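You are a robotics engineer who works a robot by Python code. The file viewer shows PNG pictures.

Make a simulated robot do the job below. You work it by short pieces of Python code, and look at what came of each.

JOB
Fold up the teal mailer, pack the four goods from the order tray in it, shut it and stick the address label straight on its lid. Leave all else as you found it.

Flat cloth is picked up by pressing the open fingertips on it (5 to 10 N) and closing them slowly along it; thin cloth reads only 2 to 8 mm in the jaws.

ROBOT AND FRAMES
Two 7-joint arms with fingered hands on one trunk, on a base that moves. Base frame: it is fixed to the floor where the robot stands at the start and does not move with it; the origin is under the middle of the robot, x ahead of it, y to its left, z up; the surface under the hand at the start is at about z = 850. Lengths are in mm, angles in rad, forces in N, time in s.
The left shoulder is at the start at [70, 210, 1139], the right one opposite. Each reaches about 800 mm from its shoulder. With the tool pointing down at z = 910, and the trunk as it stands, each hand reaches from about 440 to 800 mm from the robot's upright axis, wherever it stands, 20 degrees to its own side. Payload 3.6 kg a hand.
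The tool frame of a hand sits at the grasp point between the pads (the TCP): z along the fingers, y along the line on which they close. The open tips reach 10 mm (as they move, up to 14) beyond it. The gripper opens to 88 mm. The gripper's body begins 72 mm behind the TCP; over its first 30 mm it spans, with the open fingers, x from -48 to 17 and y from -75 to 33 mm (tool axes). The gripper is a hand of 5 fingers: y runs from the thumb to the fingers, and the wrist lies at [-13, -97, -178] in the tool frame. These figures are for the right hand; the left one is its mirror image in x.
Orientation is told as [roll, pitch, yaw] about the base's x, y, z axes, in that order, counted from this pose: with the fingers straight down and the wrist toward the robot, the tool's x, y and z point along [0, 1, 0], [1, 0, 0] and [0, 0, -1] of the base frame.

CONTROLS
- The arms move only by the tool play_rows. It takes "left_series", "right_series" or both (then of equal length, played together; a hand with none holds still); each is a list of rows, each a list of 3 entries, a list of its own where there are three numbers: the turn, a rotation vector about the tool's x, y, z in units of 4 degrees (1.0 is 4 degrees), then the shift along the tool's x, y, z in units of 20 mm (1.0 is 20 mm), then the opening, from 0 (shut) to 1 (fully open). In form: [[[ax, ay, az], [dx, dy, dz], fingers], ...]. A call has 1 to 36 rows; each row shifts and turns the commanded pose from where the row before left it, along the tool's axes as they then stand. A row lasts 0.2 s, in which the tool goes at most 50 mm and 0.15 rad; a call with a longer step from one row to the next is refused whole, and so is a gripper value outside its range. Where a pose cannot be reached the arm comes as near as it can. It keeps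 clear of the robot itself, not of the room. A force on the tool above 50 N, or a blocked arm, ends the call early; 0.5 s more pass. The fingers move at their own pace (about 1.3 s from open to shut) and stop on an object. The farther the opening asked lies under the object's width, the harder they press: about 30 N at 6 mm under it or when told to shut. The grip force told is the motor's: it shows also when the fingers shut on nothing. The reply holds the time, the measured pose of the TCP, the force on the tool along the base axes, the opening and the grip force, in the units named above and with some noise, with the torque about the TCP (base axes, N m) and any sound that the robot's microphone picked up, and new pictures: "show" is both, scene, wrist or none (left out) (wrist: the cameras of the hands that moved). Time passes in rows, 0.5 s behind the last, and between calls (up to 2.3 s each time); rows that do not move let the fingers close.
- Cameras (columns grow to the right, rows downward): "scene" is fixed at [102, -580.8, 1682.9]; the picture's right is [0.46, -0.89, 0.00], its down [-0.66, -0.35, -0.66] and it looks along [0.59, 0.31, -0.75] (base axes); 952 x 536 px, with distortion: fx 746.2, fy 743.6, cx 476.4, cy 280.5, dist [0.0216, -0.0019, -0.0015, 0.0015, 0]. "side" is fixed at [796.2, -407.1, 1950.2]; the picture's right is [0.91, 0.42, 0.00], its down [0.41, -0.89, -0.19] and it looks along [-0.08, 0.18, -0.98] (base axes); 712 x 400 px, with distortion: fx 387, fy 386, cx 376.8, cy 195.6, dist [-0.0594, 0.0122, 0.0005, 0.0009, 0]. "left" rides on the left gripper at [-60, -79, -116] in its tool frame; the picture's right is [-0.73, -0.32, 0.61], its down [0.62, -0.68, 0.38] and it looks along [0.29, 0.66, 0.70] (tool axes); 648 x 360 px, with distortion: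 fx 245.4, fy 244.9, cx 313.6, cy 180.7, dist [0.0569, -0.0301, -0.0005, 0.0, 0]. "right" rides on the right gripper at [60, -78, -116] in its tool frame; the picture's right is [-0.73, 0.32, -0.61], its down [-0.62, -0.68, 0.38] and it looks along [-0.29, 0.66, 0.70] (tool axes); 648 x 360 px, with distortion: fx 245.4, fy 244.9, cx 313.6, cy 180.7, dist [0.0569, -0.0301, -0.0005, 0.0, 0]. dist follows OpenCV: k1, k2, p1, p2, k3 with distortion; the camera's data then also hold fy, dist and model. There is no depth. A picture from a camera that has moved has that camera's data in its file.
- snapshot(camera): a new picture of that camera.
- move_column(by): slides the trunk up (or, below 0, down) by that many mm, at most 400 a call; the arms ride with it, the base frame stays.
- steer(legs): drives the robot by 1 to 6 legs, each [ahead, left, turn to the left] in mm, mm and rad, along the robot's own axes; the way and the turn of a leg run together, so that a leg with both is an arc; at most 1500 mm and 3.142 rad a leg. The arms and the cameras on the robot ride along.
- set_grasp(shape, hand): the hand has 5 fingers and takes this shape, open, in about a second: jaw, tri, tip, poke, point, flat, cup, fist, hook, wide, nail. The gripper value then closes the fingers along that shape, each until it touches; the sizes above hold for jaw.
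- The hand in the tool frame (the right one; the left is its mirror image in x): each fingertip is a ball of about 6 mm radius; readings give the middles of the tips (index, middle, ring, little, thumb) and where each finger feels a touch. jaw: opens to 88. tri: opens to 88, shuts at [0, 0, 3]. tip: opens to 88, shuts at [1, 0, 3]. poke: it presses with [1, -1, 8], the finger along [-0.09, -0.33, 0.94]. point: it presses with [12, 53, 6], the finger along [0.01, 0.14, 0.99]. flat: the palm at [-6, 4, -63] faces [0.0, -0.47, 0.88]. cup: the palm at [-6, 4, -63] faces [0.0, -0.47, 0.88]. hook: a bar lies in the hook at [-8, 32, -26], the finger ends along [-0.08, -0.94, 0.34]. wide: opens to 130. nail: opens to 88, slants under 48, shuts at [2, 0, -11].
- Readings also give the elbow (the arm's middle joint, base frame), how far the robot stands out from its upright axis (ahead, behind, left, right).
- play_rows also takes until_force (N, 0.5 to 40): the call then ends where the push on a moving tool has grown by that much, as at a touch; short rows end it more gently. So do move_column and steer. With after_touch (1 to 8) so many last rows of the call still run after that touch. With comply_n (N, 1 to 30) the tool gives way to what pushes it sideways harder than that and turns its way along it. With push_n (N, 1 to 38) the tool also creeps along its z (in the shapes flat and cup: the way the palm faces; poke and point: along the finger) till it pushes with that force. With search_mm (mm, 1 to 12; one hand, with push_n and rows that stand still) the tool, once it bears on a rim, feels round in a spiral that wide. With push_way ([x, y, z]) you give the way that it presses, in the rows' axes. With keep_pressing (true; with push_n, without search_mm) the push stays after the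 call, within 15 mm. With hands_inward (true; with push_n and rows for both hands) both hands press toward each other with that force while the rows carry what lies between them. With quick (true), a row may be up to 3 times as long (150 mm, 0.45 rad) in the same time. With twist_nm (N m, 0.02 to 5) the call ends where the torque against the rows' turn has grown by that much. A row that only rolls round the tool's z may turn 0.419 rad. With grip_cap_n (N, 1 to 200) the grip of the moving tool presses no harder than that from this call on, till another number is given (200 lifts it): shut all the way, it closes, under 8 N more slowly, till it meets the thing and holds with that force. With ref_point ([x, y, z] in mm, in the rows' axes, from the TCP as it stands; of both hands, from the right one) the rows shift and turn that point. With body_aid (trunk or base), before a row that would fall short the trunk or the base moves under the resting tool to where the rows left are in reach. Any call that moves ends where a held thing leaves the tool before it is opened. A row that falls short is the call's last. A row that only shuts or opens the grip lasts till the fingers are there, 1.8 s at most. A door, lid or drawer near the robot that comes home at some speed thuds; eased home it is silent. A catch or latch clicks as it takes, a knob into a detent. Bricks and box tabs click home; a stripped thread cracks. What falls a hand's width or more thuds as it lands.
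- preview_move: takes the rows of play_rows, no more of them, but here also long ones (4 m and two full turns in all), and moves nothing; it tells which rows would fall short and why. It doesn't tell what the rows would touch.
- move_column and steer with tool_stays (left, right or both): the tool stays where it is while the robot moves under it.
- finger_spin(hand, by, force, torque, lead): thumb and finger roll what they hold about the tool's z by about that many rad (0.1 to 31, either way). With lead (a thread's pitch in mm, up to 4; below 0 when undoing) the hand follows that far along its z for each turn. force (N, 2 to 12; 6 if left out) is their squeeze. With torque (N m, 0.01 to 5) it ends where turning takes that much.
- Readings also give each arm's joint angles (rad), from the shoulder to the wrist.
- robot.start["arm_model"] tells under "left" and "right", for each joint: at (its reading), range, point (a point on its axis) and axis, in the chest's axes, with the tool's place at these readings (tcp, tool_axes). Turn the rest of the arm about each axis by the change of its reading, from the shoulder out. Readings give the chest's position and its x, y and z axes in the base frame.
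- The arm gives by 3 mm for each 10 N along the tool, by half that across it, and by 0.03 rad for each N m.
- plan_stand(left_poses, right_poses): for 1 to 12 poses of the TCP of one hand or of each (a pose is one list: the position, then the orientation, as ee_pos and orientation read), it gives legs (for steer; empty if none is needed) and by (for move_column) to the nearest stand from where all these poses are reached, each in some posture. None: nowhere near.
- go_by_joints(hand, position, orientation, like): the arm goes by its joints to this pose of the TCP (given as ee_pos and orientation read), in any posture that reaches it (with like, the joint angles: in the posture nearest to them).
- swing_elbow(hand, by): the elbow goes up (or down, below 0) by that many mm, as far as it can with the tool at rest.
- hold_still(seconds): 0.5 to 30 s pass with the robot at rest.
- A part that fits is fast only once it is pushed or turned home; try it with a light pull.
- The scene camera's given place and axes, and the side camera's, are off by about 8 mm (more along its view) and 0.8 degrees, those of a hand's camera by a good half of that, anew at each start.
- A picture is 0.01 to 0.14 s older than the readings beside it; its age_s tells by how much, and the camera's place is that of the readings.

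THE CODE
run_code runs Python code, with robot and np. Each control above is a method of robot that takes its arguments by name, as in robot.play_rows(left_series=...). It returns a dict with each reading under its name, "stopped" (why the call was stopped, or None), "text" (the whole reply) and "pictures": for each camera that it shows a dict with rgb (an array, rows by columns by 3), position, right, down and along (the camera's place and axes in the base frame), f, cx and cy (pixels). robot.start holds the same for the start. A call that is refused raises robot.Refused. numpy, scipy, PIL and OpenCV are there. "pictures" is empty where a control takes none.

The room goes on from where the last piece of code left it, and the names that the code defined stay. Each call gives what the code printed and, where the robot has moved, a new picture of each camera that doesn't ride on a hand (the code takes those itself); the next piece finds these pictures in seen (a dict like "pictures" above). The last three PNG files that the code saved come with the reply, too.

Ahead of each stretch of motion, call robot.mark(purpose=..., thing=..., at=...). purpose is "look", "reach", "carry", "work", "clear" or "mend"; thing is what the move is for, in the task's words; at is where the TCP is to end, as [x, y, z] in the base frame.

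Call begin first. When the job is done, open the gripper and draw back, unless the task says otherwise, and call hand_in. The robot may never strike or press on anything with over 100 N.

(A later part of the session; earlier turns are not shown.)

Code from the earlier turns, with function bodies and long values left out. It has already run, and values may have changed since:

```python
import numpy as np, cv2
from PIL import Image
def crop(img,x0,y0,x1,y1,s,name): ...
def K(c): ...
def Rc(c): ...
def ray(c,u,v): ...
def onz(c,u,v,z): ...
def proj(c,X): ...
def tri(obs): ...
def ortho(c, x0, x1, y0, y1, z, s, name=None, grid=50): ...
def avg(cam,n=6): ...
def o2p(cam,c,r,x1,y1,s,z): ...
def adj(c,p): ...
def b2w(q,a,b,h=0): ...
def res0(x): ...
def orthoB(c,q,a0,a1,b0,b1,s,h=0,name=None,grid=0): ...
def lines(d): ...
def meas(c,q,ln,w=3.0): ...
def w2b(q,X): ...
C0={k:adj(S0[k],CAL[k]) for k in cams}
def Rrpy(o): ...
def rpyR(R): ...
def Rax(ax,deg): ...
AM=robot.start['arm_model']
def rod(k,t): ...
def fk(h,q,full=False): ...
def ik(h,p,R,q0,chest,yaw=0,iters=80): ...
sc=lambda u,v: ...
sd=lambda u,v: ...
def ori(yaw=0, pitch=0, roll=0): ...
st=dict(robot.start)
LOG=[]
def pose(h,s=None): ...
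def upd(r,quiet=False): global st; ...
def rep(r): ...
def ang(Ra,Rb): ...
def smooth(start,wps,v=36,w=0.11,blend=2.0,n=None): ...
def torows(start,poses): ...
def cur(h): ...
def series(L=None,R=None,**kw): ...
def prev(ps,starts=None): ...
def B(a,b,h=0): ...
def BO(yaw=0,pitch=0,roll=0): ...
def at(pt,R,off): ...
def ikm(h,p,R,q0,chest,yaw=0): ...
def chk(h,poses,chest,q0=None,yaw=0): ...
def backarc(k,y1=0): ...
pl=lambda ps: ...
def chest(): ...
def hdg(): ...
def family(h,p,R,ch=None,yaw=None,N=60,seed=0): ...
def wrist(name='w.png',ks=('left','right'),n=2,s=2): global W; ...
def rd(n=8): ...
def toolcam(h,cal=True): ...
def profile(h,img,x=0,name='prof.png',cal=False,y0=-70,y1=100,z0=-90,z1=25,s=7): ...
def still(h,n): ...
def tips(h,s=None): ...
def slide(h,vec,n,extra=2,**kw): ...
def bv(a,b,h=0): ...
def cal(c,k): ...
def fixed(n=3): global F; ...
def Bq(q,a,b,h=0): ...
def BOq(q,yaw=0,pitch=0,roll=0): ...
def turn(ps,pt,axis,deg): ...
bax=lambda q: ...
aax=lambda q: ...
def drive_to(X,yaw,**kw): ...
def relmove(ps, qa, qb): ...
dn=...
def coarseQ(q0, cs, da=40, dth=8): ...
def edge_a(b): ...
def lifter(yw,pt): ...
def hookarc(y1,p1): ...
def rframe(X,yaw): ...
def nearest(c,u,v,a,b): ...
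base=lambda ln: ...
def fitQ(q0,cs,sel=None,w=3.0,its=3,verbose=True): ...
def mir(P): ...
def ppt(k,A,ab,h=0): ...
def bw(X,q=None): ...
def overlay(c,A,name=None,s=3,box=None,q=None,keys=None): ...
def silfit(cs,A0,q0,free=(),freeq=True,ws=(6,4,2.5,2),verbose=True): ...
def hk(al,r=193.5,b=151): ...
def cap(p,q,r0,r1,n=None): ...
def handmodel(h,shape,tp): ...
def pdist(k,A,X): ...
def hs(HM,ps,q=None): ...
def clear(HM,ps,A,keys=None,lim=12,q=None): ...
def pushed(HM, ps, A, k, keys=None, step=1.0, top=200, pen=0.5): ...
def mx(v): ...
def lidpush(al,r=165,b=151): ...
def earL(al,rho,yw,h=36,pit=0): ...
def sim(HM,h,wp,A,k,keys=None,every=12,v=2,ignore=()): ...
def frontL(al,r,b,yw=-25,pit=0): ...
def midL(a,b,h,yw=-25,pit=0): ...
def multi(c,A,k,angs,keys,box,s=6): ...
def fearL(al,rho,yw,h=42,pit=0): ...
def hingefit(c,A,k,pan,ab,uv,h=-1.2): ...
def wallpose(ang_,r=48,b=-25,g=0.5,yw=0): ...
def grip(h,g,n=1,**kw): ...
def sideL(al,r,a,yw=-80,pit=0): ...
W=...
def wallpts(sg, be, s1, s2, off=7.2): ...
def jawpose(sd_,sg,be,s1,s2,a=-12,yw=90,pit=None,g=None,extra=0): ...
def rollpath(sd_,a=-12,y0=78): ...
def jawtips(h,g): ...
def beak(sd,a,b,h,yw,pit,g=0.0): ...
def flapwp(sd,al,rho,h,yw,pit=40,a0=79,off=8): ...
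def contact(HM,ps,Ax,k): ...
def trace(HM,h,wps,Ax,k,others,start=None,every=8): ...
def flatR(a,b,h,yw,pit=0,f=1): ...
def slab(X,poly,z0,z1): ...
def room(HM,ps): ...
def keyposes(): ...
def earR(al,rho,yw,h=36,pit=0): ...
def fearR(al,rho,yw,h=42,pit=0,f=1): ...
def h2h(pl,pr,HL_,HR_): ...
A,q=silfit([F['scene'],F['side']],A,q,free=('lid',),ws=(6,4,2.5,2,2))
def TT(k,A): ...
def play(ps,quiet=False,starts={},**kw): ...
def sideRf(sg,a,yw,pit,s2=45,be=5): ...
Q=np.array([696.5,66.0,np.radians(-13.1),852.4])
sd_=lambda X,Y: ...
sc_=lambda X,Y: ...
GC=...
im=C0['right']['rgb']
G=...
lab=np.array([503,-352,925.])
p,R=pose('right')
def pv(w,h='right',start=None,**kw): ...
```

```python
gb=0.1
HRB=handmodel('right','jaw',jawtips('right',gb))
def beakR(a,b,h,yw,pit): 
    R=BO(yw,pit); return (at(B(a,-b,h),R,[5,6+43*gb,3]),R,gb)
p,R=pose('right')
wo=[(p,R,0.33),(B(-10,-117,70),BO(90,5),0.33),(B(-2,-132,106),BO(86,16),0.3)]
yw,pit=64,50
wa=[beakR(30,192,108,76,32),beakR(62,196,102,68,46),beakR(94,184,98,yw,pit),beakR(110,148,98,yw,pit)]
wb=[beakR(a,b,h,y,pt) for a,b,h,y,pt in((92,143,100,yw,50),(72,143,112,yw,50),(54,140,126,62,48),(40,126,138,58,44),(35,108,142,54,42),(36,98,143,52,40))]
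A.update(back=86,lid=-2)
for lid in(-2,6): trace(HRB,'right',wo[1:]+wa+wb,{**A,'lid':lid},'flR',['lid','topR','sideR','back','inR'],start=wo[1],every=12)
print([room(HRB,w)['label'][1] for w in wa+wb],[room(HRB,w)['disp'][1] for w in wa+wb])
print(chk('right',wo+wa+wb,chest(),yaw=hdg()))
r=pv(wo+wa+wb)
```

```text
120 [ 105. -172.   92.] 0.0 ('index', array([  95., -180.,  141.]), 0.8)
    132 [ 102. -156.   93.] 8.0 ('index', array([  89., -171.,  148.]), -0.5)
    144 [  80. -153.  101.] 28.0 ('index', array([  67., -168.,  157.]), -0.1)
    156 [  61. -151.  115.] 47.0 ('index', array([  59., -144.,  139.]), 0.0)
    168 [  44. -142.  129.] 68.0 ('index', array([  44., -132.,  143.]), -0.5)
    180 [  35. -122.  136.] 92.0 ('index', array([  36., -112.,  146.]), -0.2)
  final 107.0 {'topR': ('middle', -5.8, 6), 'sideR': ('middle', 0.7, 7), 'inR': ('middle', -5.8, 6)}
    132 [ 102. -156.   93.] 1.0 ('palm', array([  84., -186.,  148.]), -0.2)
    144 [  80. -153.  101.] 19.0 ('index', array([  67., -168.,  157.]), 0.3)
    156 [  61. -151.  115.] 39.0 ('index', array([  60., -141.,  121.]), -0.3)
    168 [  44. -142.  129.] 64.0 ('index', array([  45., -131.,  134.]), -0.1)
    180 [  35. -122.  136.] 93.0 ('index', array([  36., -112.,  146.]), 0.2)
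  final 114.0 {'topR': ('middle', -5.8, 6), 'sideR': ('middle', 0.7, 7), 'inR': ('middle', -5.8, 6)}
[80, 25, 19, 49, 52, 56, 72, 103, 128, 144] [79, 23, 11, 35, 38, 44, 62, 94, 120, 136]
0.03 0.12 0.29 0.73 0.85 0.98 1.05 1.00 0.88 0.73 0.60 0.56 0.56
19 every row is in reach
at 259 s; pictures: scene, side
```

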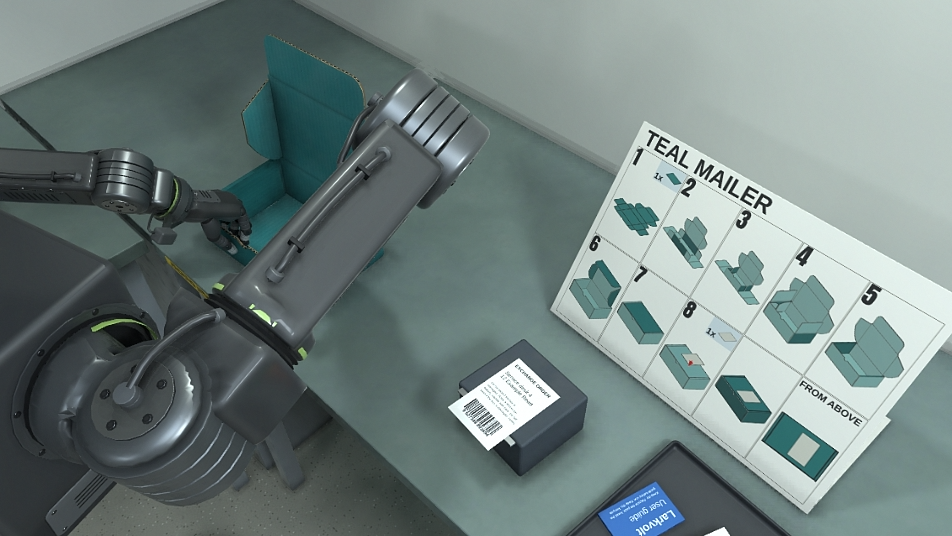

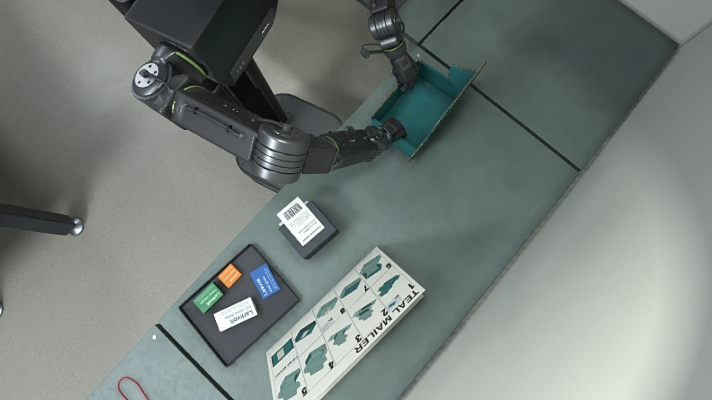

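```python
yw,pit=64,42
wa=[beakR(30,192,108,76,28),beakR(62,196,102,68,36),beakR(94,184,98,yw,40),beakR(112,148,96,yw,44)]
wb=[beakR(a,b,h,y,pt) for a,b,h,y,pt in((93,143,98,yw,46),(73,143,110,yw,48),(54,140,126,62,48),(40,126,138,58,44),(35,108,142,54,42),(36,99,143,52,40))]
trace(HRB,'right',wa+wb,{**A,'lid':0},'flR',['lid','topR','sideR','back','inR'],start=wo[2],every=12)
print([room(HRB,w)['disp'][1] for w in wa+wb],[room(HRB,w)['label'][1] for w in wa+wb])
ps=series(R=[w+(24,) for w in wo]+[w+(30,) for w in wa]+[w+(17,) for w in wb],w=.11,blend=1.5); print(len(ps['right'])); r=prev(ps)
if 'every row' in r['text']:
    robot.mark(purpose='work',thing='right flap of the lid',at=wb[-1][0].round(0).tolist())
    r=upd(robot.play_rows(left_series=still('left',4),push_n=22,push_way=dn('left'),keep_pressing=True,grip_cap_n=30))
    ps=series(R=[(pose('right')[0],pose('right')[1],.33)]+[w+(24,) for w in wo[1:]]+[w+(30,) for w in wa]+[w+(17,) for w in wb],w=.11,blend=1.5)
    r=play(ps)
    fixed(2); A1={**A,'flR':105,'tf':0.01}
    A1,q=silfit([F['scene'],F['side']],A1,Q,free=('lid',),ws=(6,4,2.5,2))
    overlay(F['side'],A1,'b.png',s=7,q=q); overlay(F['scene'],A1,'a.png',s=3,q=q)
    W['left']=avg('left',2); W['right']=avg('right',2)
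    Image.fromarray(np.vstack([overlay(cal(W[k],k),A1,s=2,q=q,box=(0,0,648,360)) for k in('left','right')])).save('c.png')
```

```text
84 [  99. -186.   93.] 0.0 ('index', array([  94., -185.,  140.]), 5.5)
    96 [ 110. -164.   91.] 0.0 ('palm', array([  95., -188.,  150.]), 2.9)
    108 [  95. -154.   93.] 15.0 ('palm', array([  79., -180.,  150.]), -0.3)
    120 [  75. -153.  104.] 31.0 ('index', array([  63., -166.,  160.]), 0.6)
    132 [  56. -150.  119.] 50.0 ('index', array([  55., -142.,  138.]), -0.1)
    144 [  41. -138.  131.] 73.0 ('index', array([  42., -128.,  142.]), -0.1)
    156 [  34. -117.  138.] 98.0 ('index', array([  35., -106.,  147.]), -0.4)
  final 107.0 {}
[93, 59, 47, 52, 48, 49, 62, 94, 120, 135] [95, 61, 52, 64, 61, 60, 72, 103, 128, 143]
21
preview: every row is in reach
right fingertips at the last pose, as now bent (base frame): [[711.0, -39.0, 997.0], [719.0, -46.0, 996.0], [726.0, -58.0, 1000.0], [730.0, -72.0, 1007.0], [701.0, -49.0, 988.0]]
t 260.9 stopped: None
  L [632.0, 118.5, 894.2] box [-74.7  35.   41.8] rpy [  0.   -2.5 -25.9] F [0.0, 4.2, 22.1] w 0.0 g 30.1
  R [657.8, -41.9, 887.4] box [ -13.2 -115.4   35. ] rpy [ 0.  -0.1 77.1] F [2.2, -3.7, 0.3] w 8.9 g 29.8
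   | left_mean force: [0.57, 2.48, 19.51]
   | left_still pressing with: 22
   | left_touch: [[-6.2, 2.2, 1.6], [5.6, -1.1, 4.6], [22.7, -5.2, 0.4], -, [-1.1, -2.2, 1.0]]
   | right_mean force: [0.22, -2.55, 0.28]
   | right_touch: [[6.4, 6.3, 2.6], [-9.7, 6.4, 1.5], [-22.9, 6.3, -0.7], [-36.5, 6.1, -11.2], [-0.6, -3.3, -0.4]]
   | left joints allow a turn about the tool's z of: [3.665, -0.524]
   | stops so far: 1, the hardest at 52 N
t 266.3 stopped: None
  L [634.9, 116.0, 891.0] box [-71.3  33.2  38.6] rpy [  0.4  -3.6 -25.8] F [4.6, 5.0, 20.1] w 1.4 g 29.7
  R [707.1, -53.4, 989.5] box [  37.4 -115.4  137.1] rpy [ -0.4 -40.1  38. ] F [1.8, -9.5, -2.7] w 5.9 g 0.0
   | left_still pressing with: 22
   | left_touch: [[-7.3, 4.1, 6.3], [3.9, -0.3, 9.1], -, -, [-3.4, -9.8, -17.4]]
   | right_touch: [[4.5, 23.9, -64.0], [-7.2, 19.9, -4.6], -, -, -]
   | right joints allow a turn about the tool's z of: [1.396, -5.236]
   | stops so far: 1, the hardest at 52 N
[33, 361] pts, mad 0.29 [706.1  84.8] -3.27 {'lid': 2.3}
at 266 s; pictures: scene, side, b.png, a.png, c.png
```

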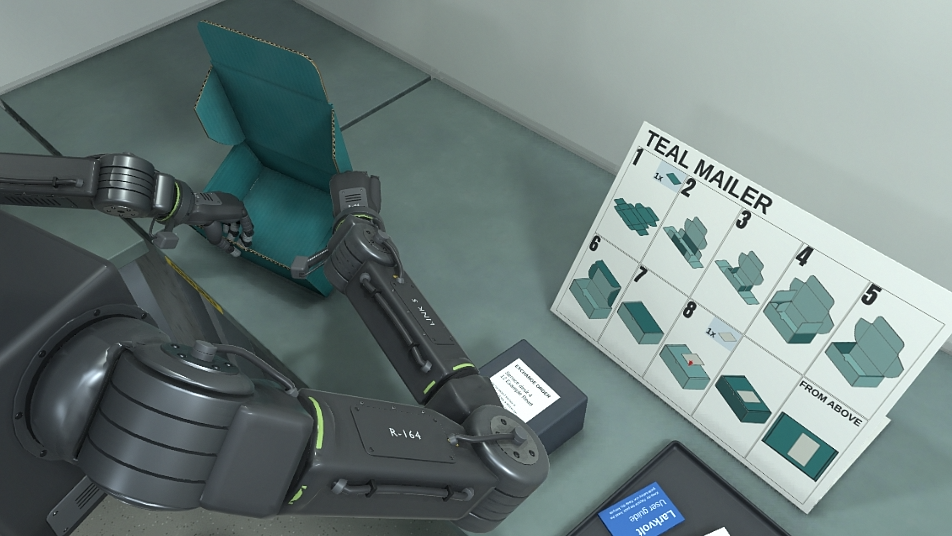

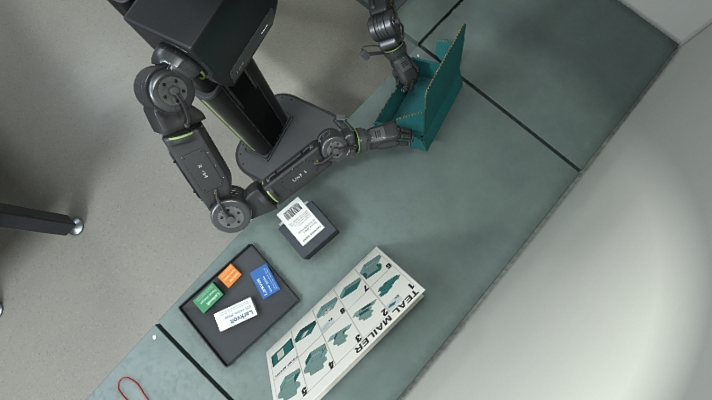

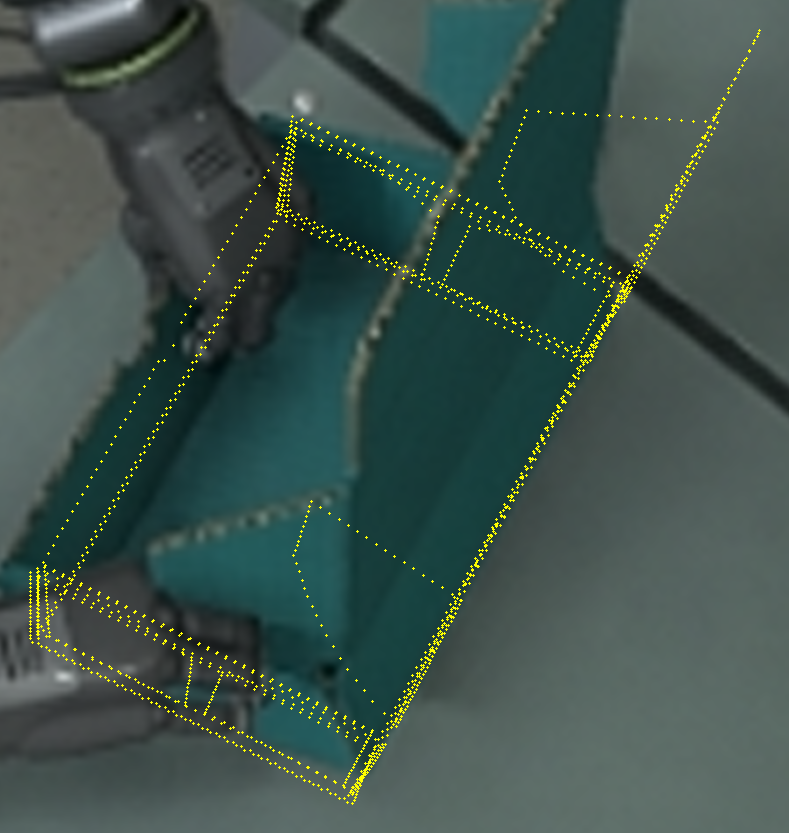

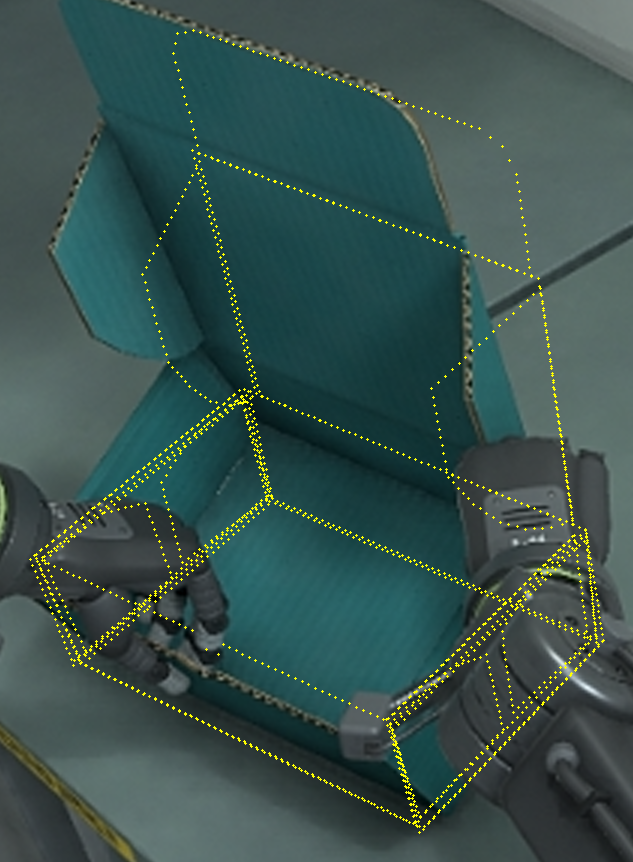

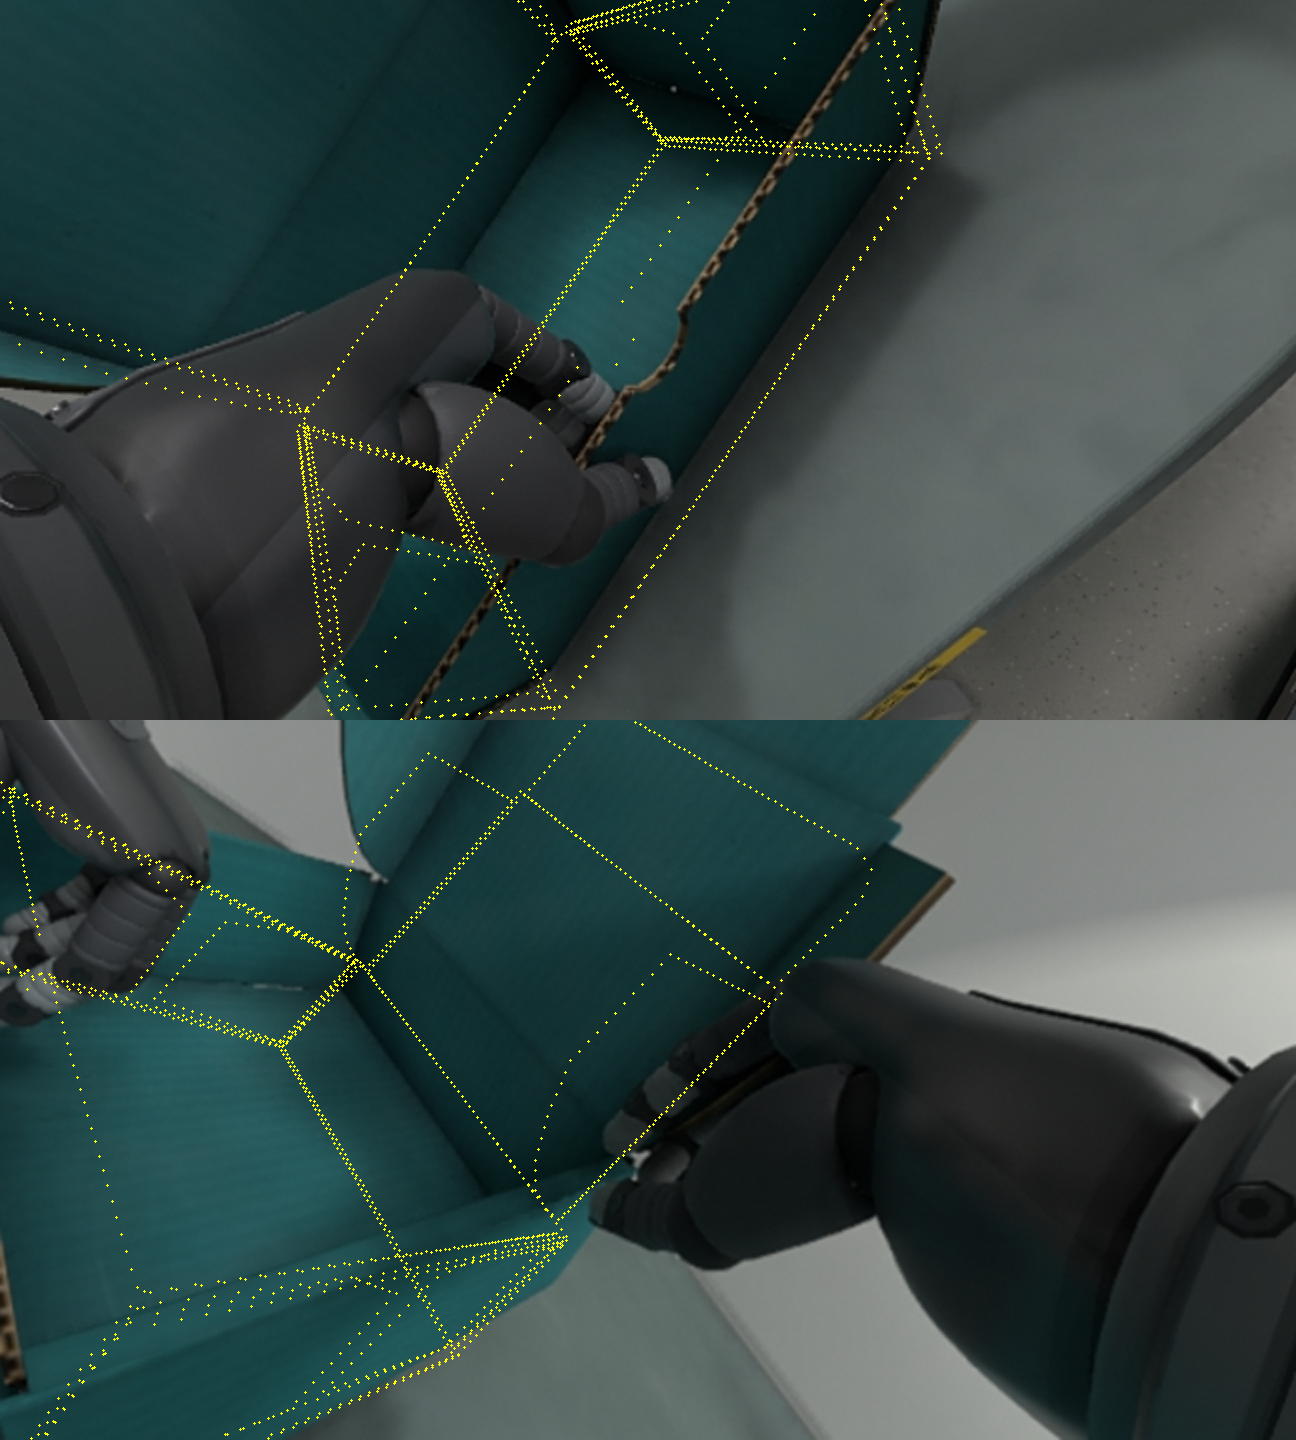

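```python
fixed(4)
A1={**A,'flR':55,'tf':20,'lid':-2}; q=np.array([712,85,np.radians(-3),852.4])
for it in range(2): A1,q=silfit([F['scene'],F['side']],A1,q,free=('tf','lid'),ws=(12,8,6,4,2.5,2))
overlay(F['side'],A1,'b.png',s=7,q=q); overlay(F['scene'],A1,'a.png',s=3,q=q)
WR=cal(W['right'],'right'); WL=cal(W['left'],'left')
im=np.clip(255*(WR['rgb']/255.)**.6,0,255).astype('u1'); crop(im,240,40,520,300,5,'c.png')
print(st['right_fingertips'],st['left_fingertips'])
print([ (e['time_s'],[l for l in e['text'].split('\n') if 'heard' in l]) for e in LOG if 'heard' in e.get('text','')])
```

```text
[217, 307] pts, mad 0.43 [719.   81.5] -2.75 {'tf': 20.6, 'lid': -9.2}
[217, 307] pts, mad 0.43 [719.   81.5] -2.75 {'tf': 20.6, 'lid': -9.2}
[[4.6, 10.8, 3.8], [-9.3, 7.2, 3.1], [-23.2, 10.6, 0.4], [-34.6, 12.1, -10.4], [0.2, -10.9, 3.2]] [[-4.4, 4.1, 1.9], [7.4, 2.4, 2.6], [22.2, -5.2, -2.0], [35.8, -0.5, -9.7], [-5.1, -6.0, 1.8]]
[(190.6, ['heard: click, click'])]
at 266 s; pictures: b.png, a.png, c.png
```

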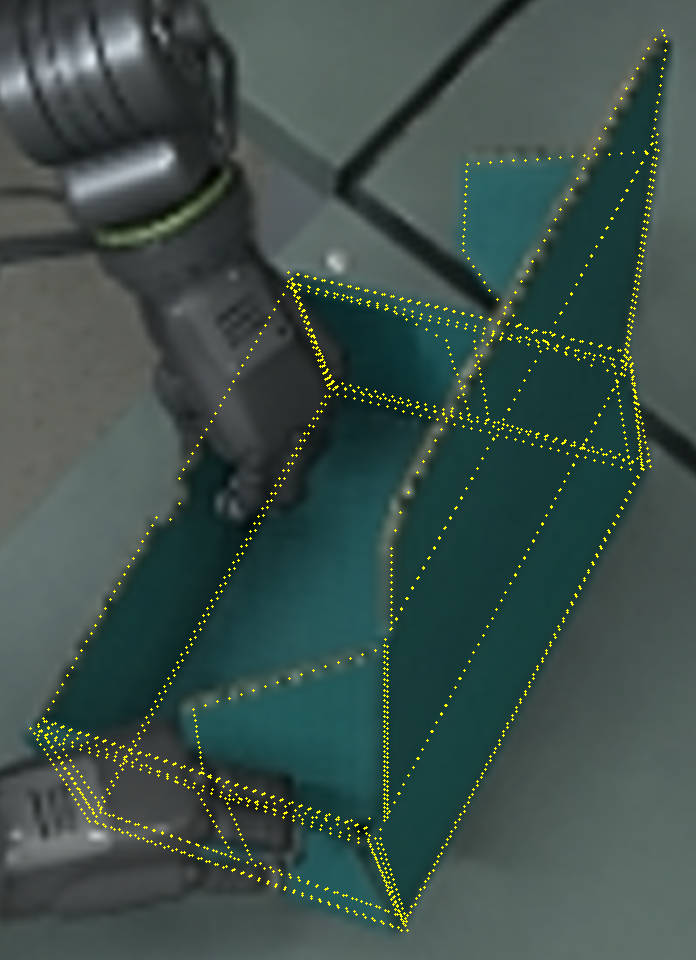

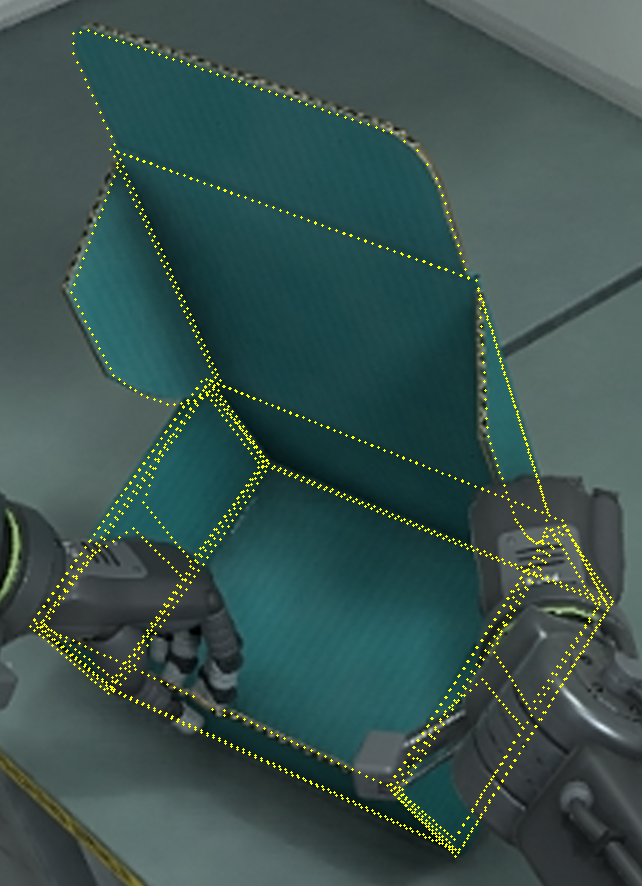

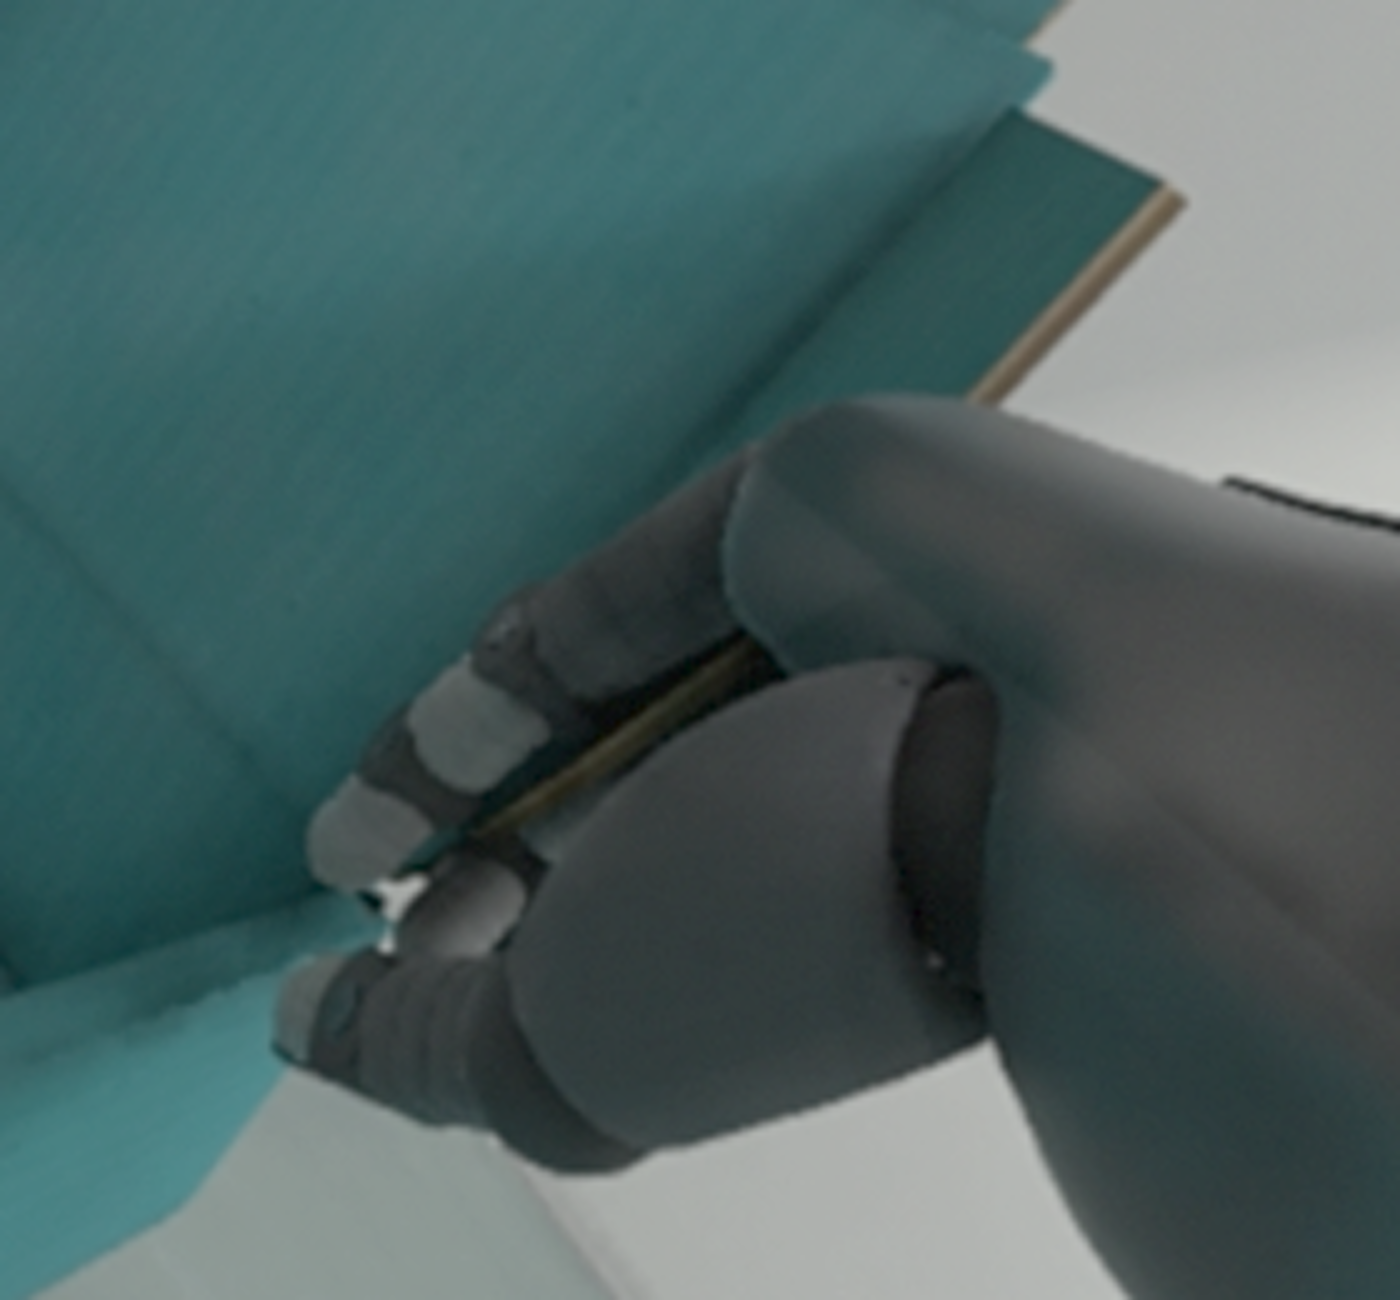

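```python
q1=q.copy(); p,R=pose('right')
back=-np.array([np.cos(np.radians(40)),np.sin(np.radians(40)),0])
w=[(p+back*10+[4,-6,-3],R,0.14),(p+back*38+[8,-12,-12],R,0.14),(p+back*70+[10,-20,-16],R,0.14)]
for x in w: print(clear(HRB,x,A1,q=q1,lim=15),room(HRB,x)['label'])
ps=series(R=w,v=10,blend=1.5); r=prev(ps)
if 'every row' in r['text']:
    robot.mark(purpose='mend',thing='right lid flap caught between the fingers',at=w[-1][0].round(0).tolist())
    r=play(ps)
    fixed(2); A1['flR']=25
    A1,q=silfit([F['scene'],F['side']],A1,q1,free=('tf','lid'),ws=(12,8,6,4,2.5,2))
    overlay(F['side'],A1,'b.png',s=7,q=q); overlay(F['scene'],A1,'a.png',s=3,q=q)
    wrist('c.png')
```

```text
{'flR': ('index', -6.8)} ('wrist', 128)
{} ('wrist', 102)
{} ('wrist', 80)
preview: every row is in reach
right fingertips at the last pose, as now bent (base frame): [[668.0, -101.0, 979.0], [675.0, -115.0, 978.0], [684.0, -124.0, 983.0], [687.0, -137.0, 991.0], [658.0, -116.0, 966.0]]
t 268.8 stopped: None
  L [634.7, 116.7, 890.5] box [-71.7  33.9  38.1] rpy [ -0.1  -3.3 -25.6] F [5.7, 2.6, 22.1] w 1.3 g 29.5
  R [661.9, -112.2, 974.9] box [   6.7 -182.9  122.5] rpy [  0.1 -39.9  38.8] F [0.4, 0.0, 0.5] w 11.2 g 0.0
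   | left_still pressing with: 22
   | left_touch: [[-7.0, 4.3, 5.8], [4.3, 0.7, 9.6], [20.0, -9.5, 0.4], -, [-4.6, -3.1, 0.1]]
   | right joints allow a turn about the tool's z of: [1.396, -5.061]
   | stops so far: 1, the hardest at 52 N
[224, 342] pts, mad 0.42 [718.2  78.1] -3.38 {'tf': 20.7, 'lid': 8.8}
at 269 s; pictures: scene, side, b.png, a.png, c.png
```

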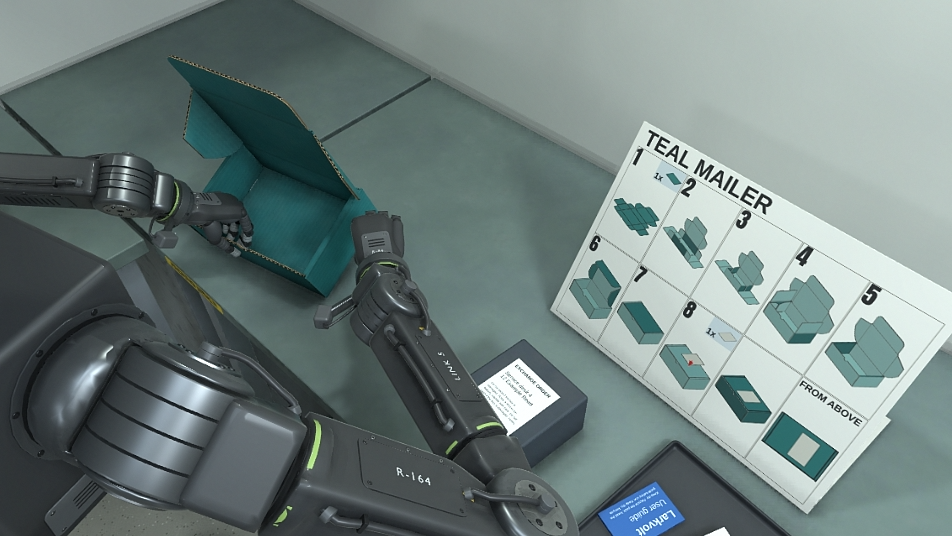

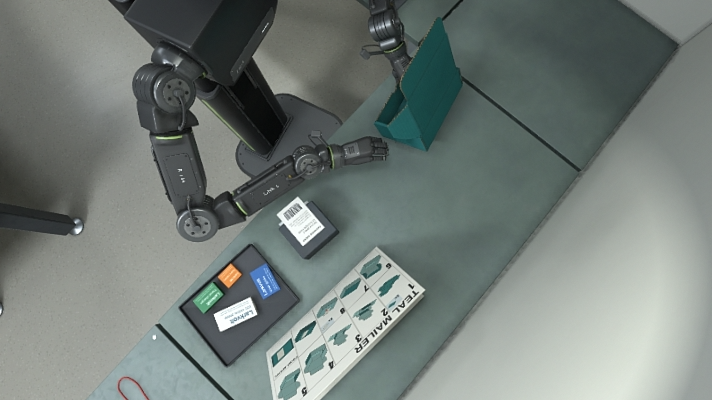

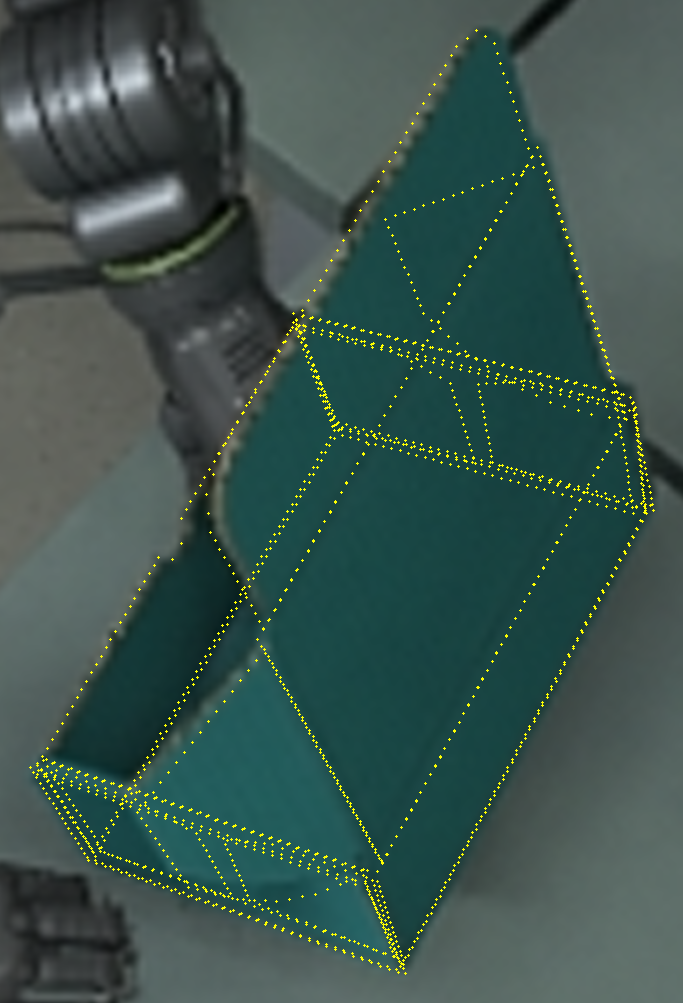

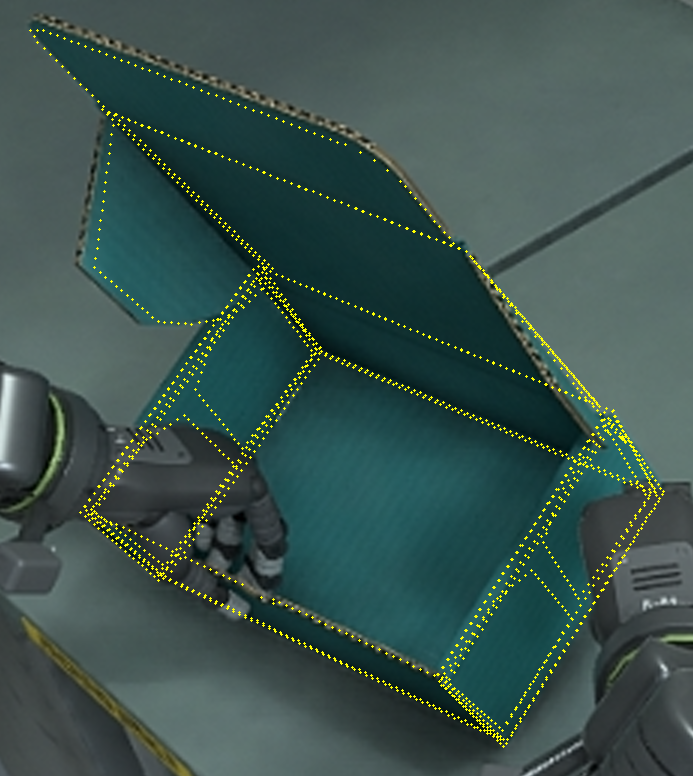

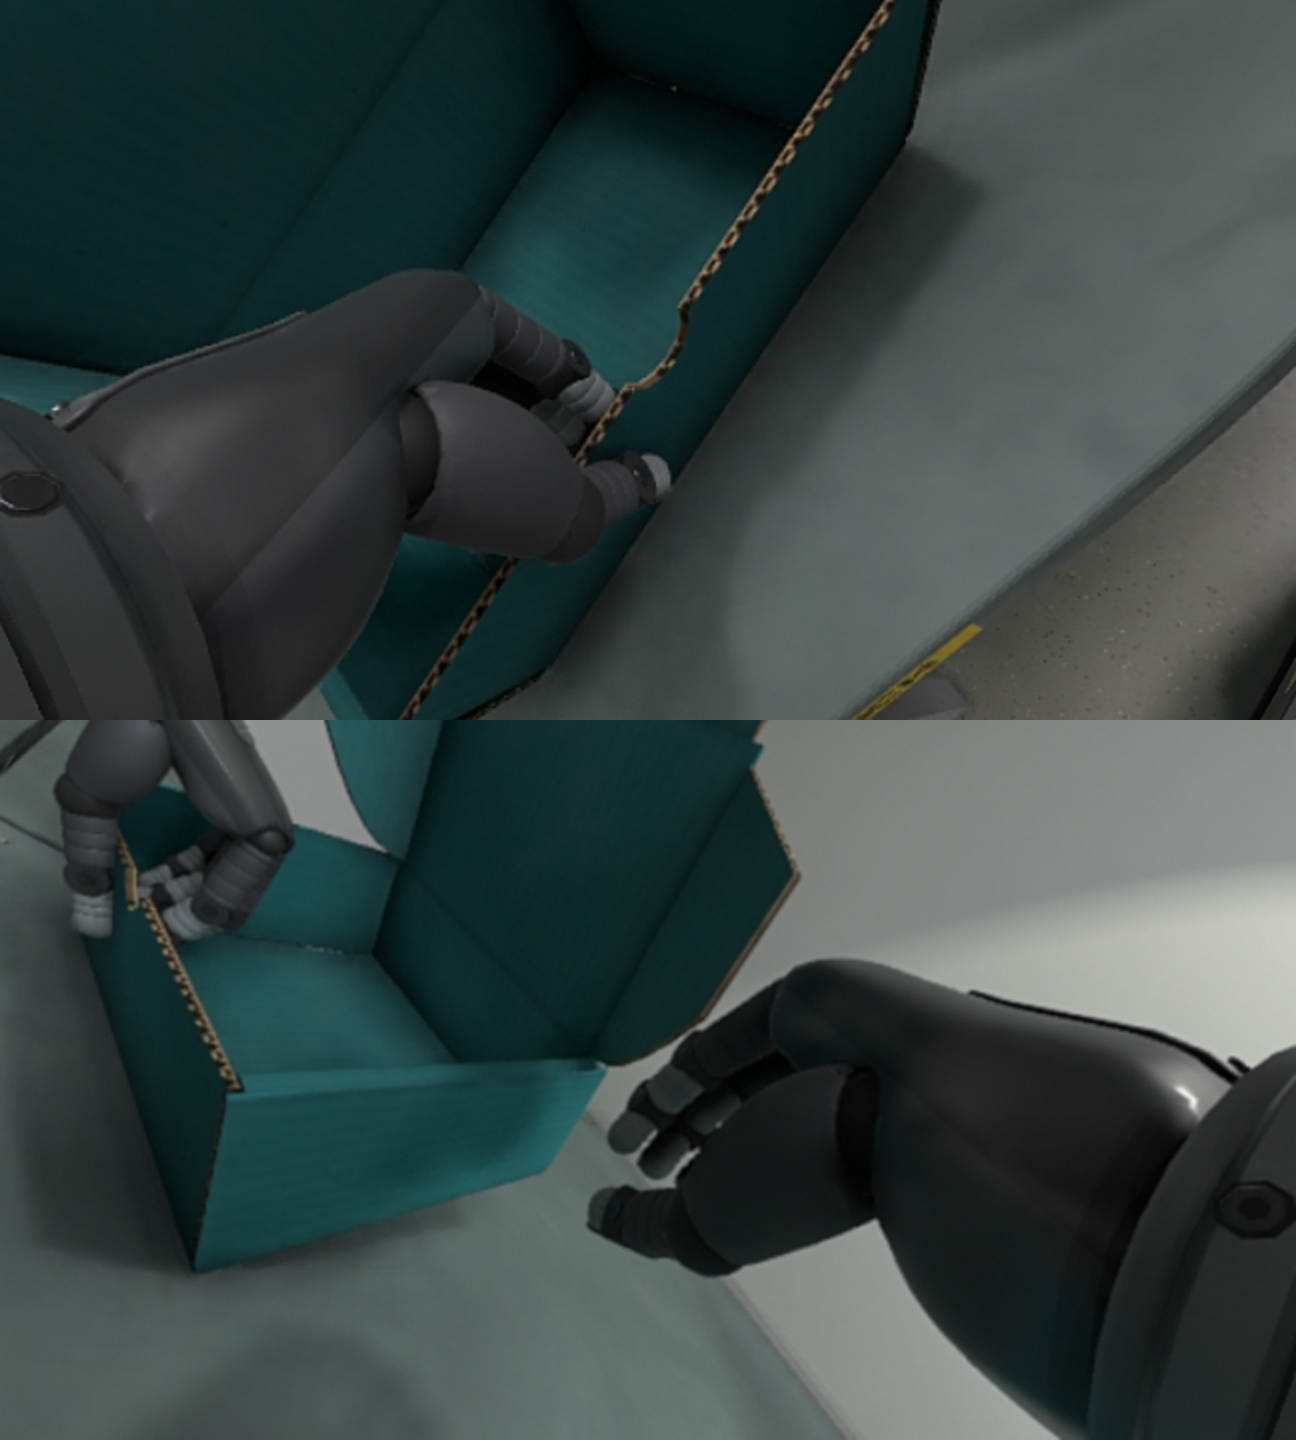

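```python
q1=q.copy(); Q=q1.copy(); pL=cur('left'); print(w2b(q1,pL[0]))
c=B(-77.2,0,-2.4); w=[]
for d in(7,14,21.5):
    p_=c+Rax(bax(q1),d)@(pL[0]-c); w.append((p_+[0,0,4*min(1,d/7)],Rax(bax(q1),d*0.1)@pL[1],0.))
print([w2b(q1,x[0]).round(1) for x in w])
ps=series(L=w,v=3,blend=1.5); ps['left']+=[ps['left'][-1]]
robot.mark(purpose='mend',thing='teal mailer, tipped by the caught flap',at=w[-1][0].round(0).tolist())
r=play(ps)
fixed(3); A.update(flR=25,lid=9,tf=0.01)
A,q=silfit([F['scene'],F['side']],A,q1,free=('tf','lid','flR'),ws=(12,8,6,4,2.5,2))
overlay(F['scene'],A,'a.png',s=3,q=q); overlay(F['side'],A,'b.png',s=7,q=q)
wrist('c.png',n=6)
```

```text
[-85.663  33.628  38.1  ]
[array([-80.7,  33.6,  42.8]), array([-75.6,  33.6,  42.9]), array([-70.2,  33.6,  42.4])]
t 270.9 stopped: None
  L [649.3, 117.0, 893.2] box [-71.1  34.8  40.8] rpy [ -0.9  -0.8 -25.8] F [1.6, 1.8, 18.0] w 0.2 g 30.0
  R [661.6, -112.2, 975.2] box [ -45.3 -193.3  122.8] rpy [  0.1 -39.9  38.7] F [0.2, 0.5, -0.9] w 11.2 g 0.1
   | left_touch: [[-5.8, 3.9, 2.3], [6.4, -1.4, 3.4], [20.9, -7.7, -1.2], -, [-3.7, -0.7, 0.7]]
   | left joints allow a turn about the tool's z of: [3.316, -0.698]
   | stops so far: 1, the hardest at 52 N
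[261, 466] pts, mad 0.42 [719.1  78.3] -3.07 {'tf': 0.9, 'lid': 6.6, 'flR': 34.4}
at 271 s; pictures: scene, side, a.png, b.png, c.png
```

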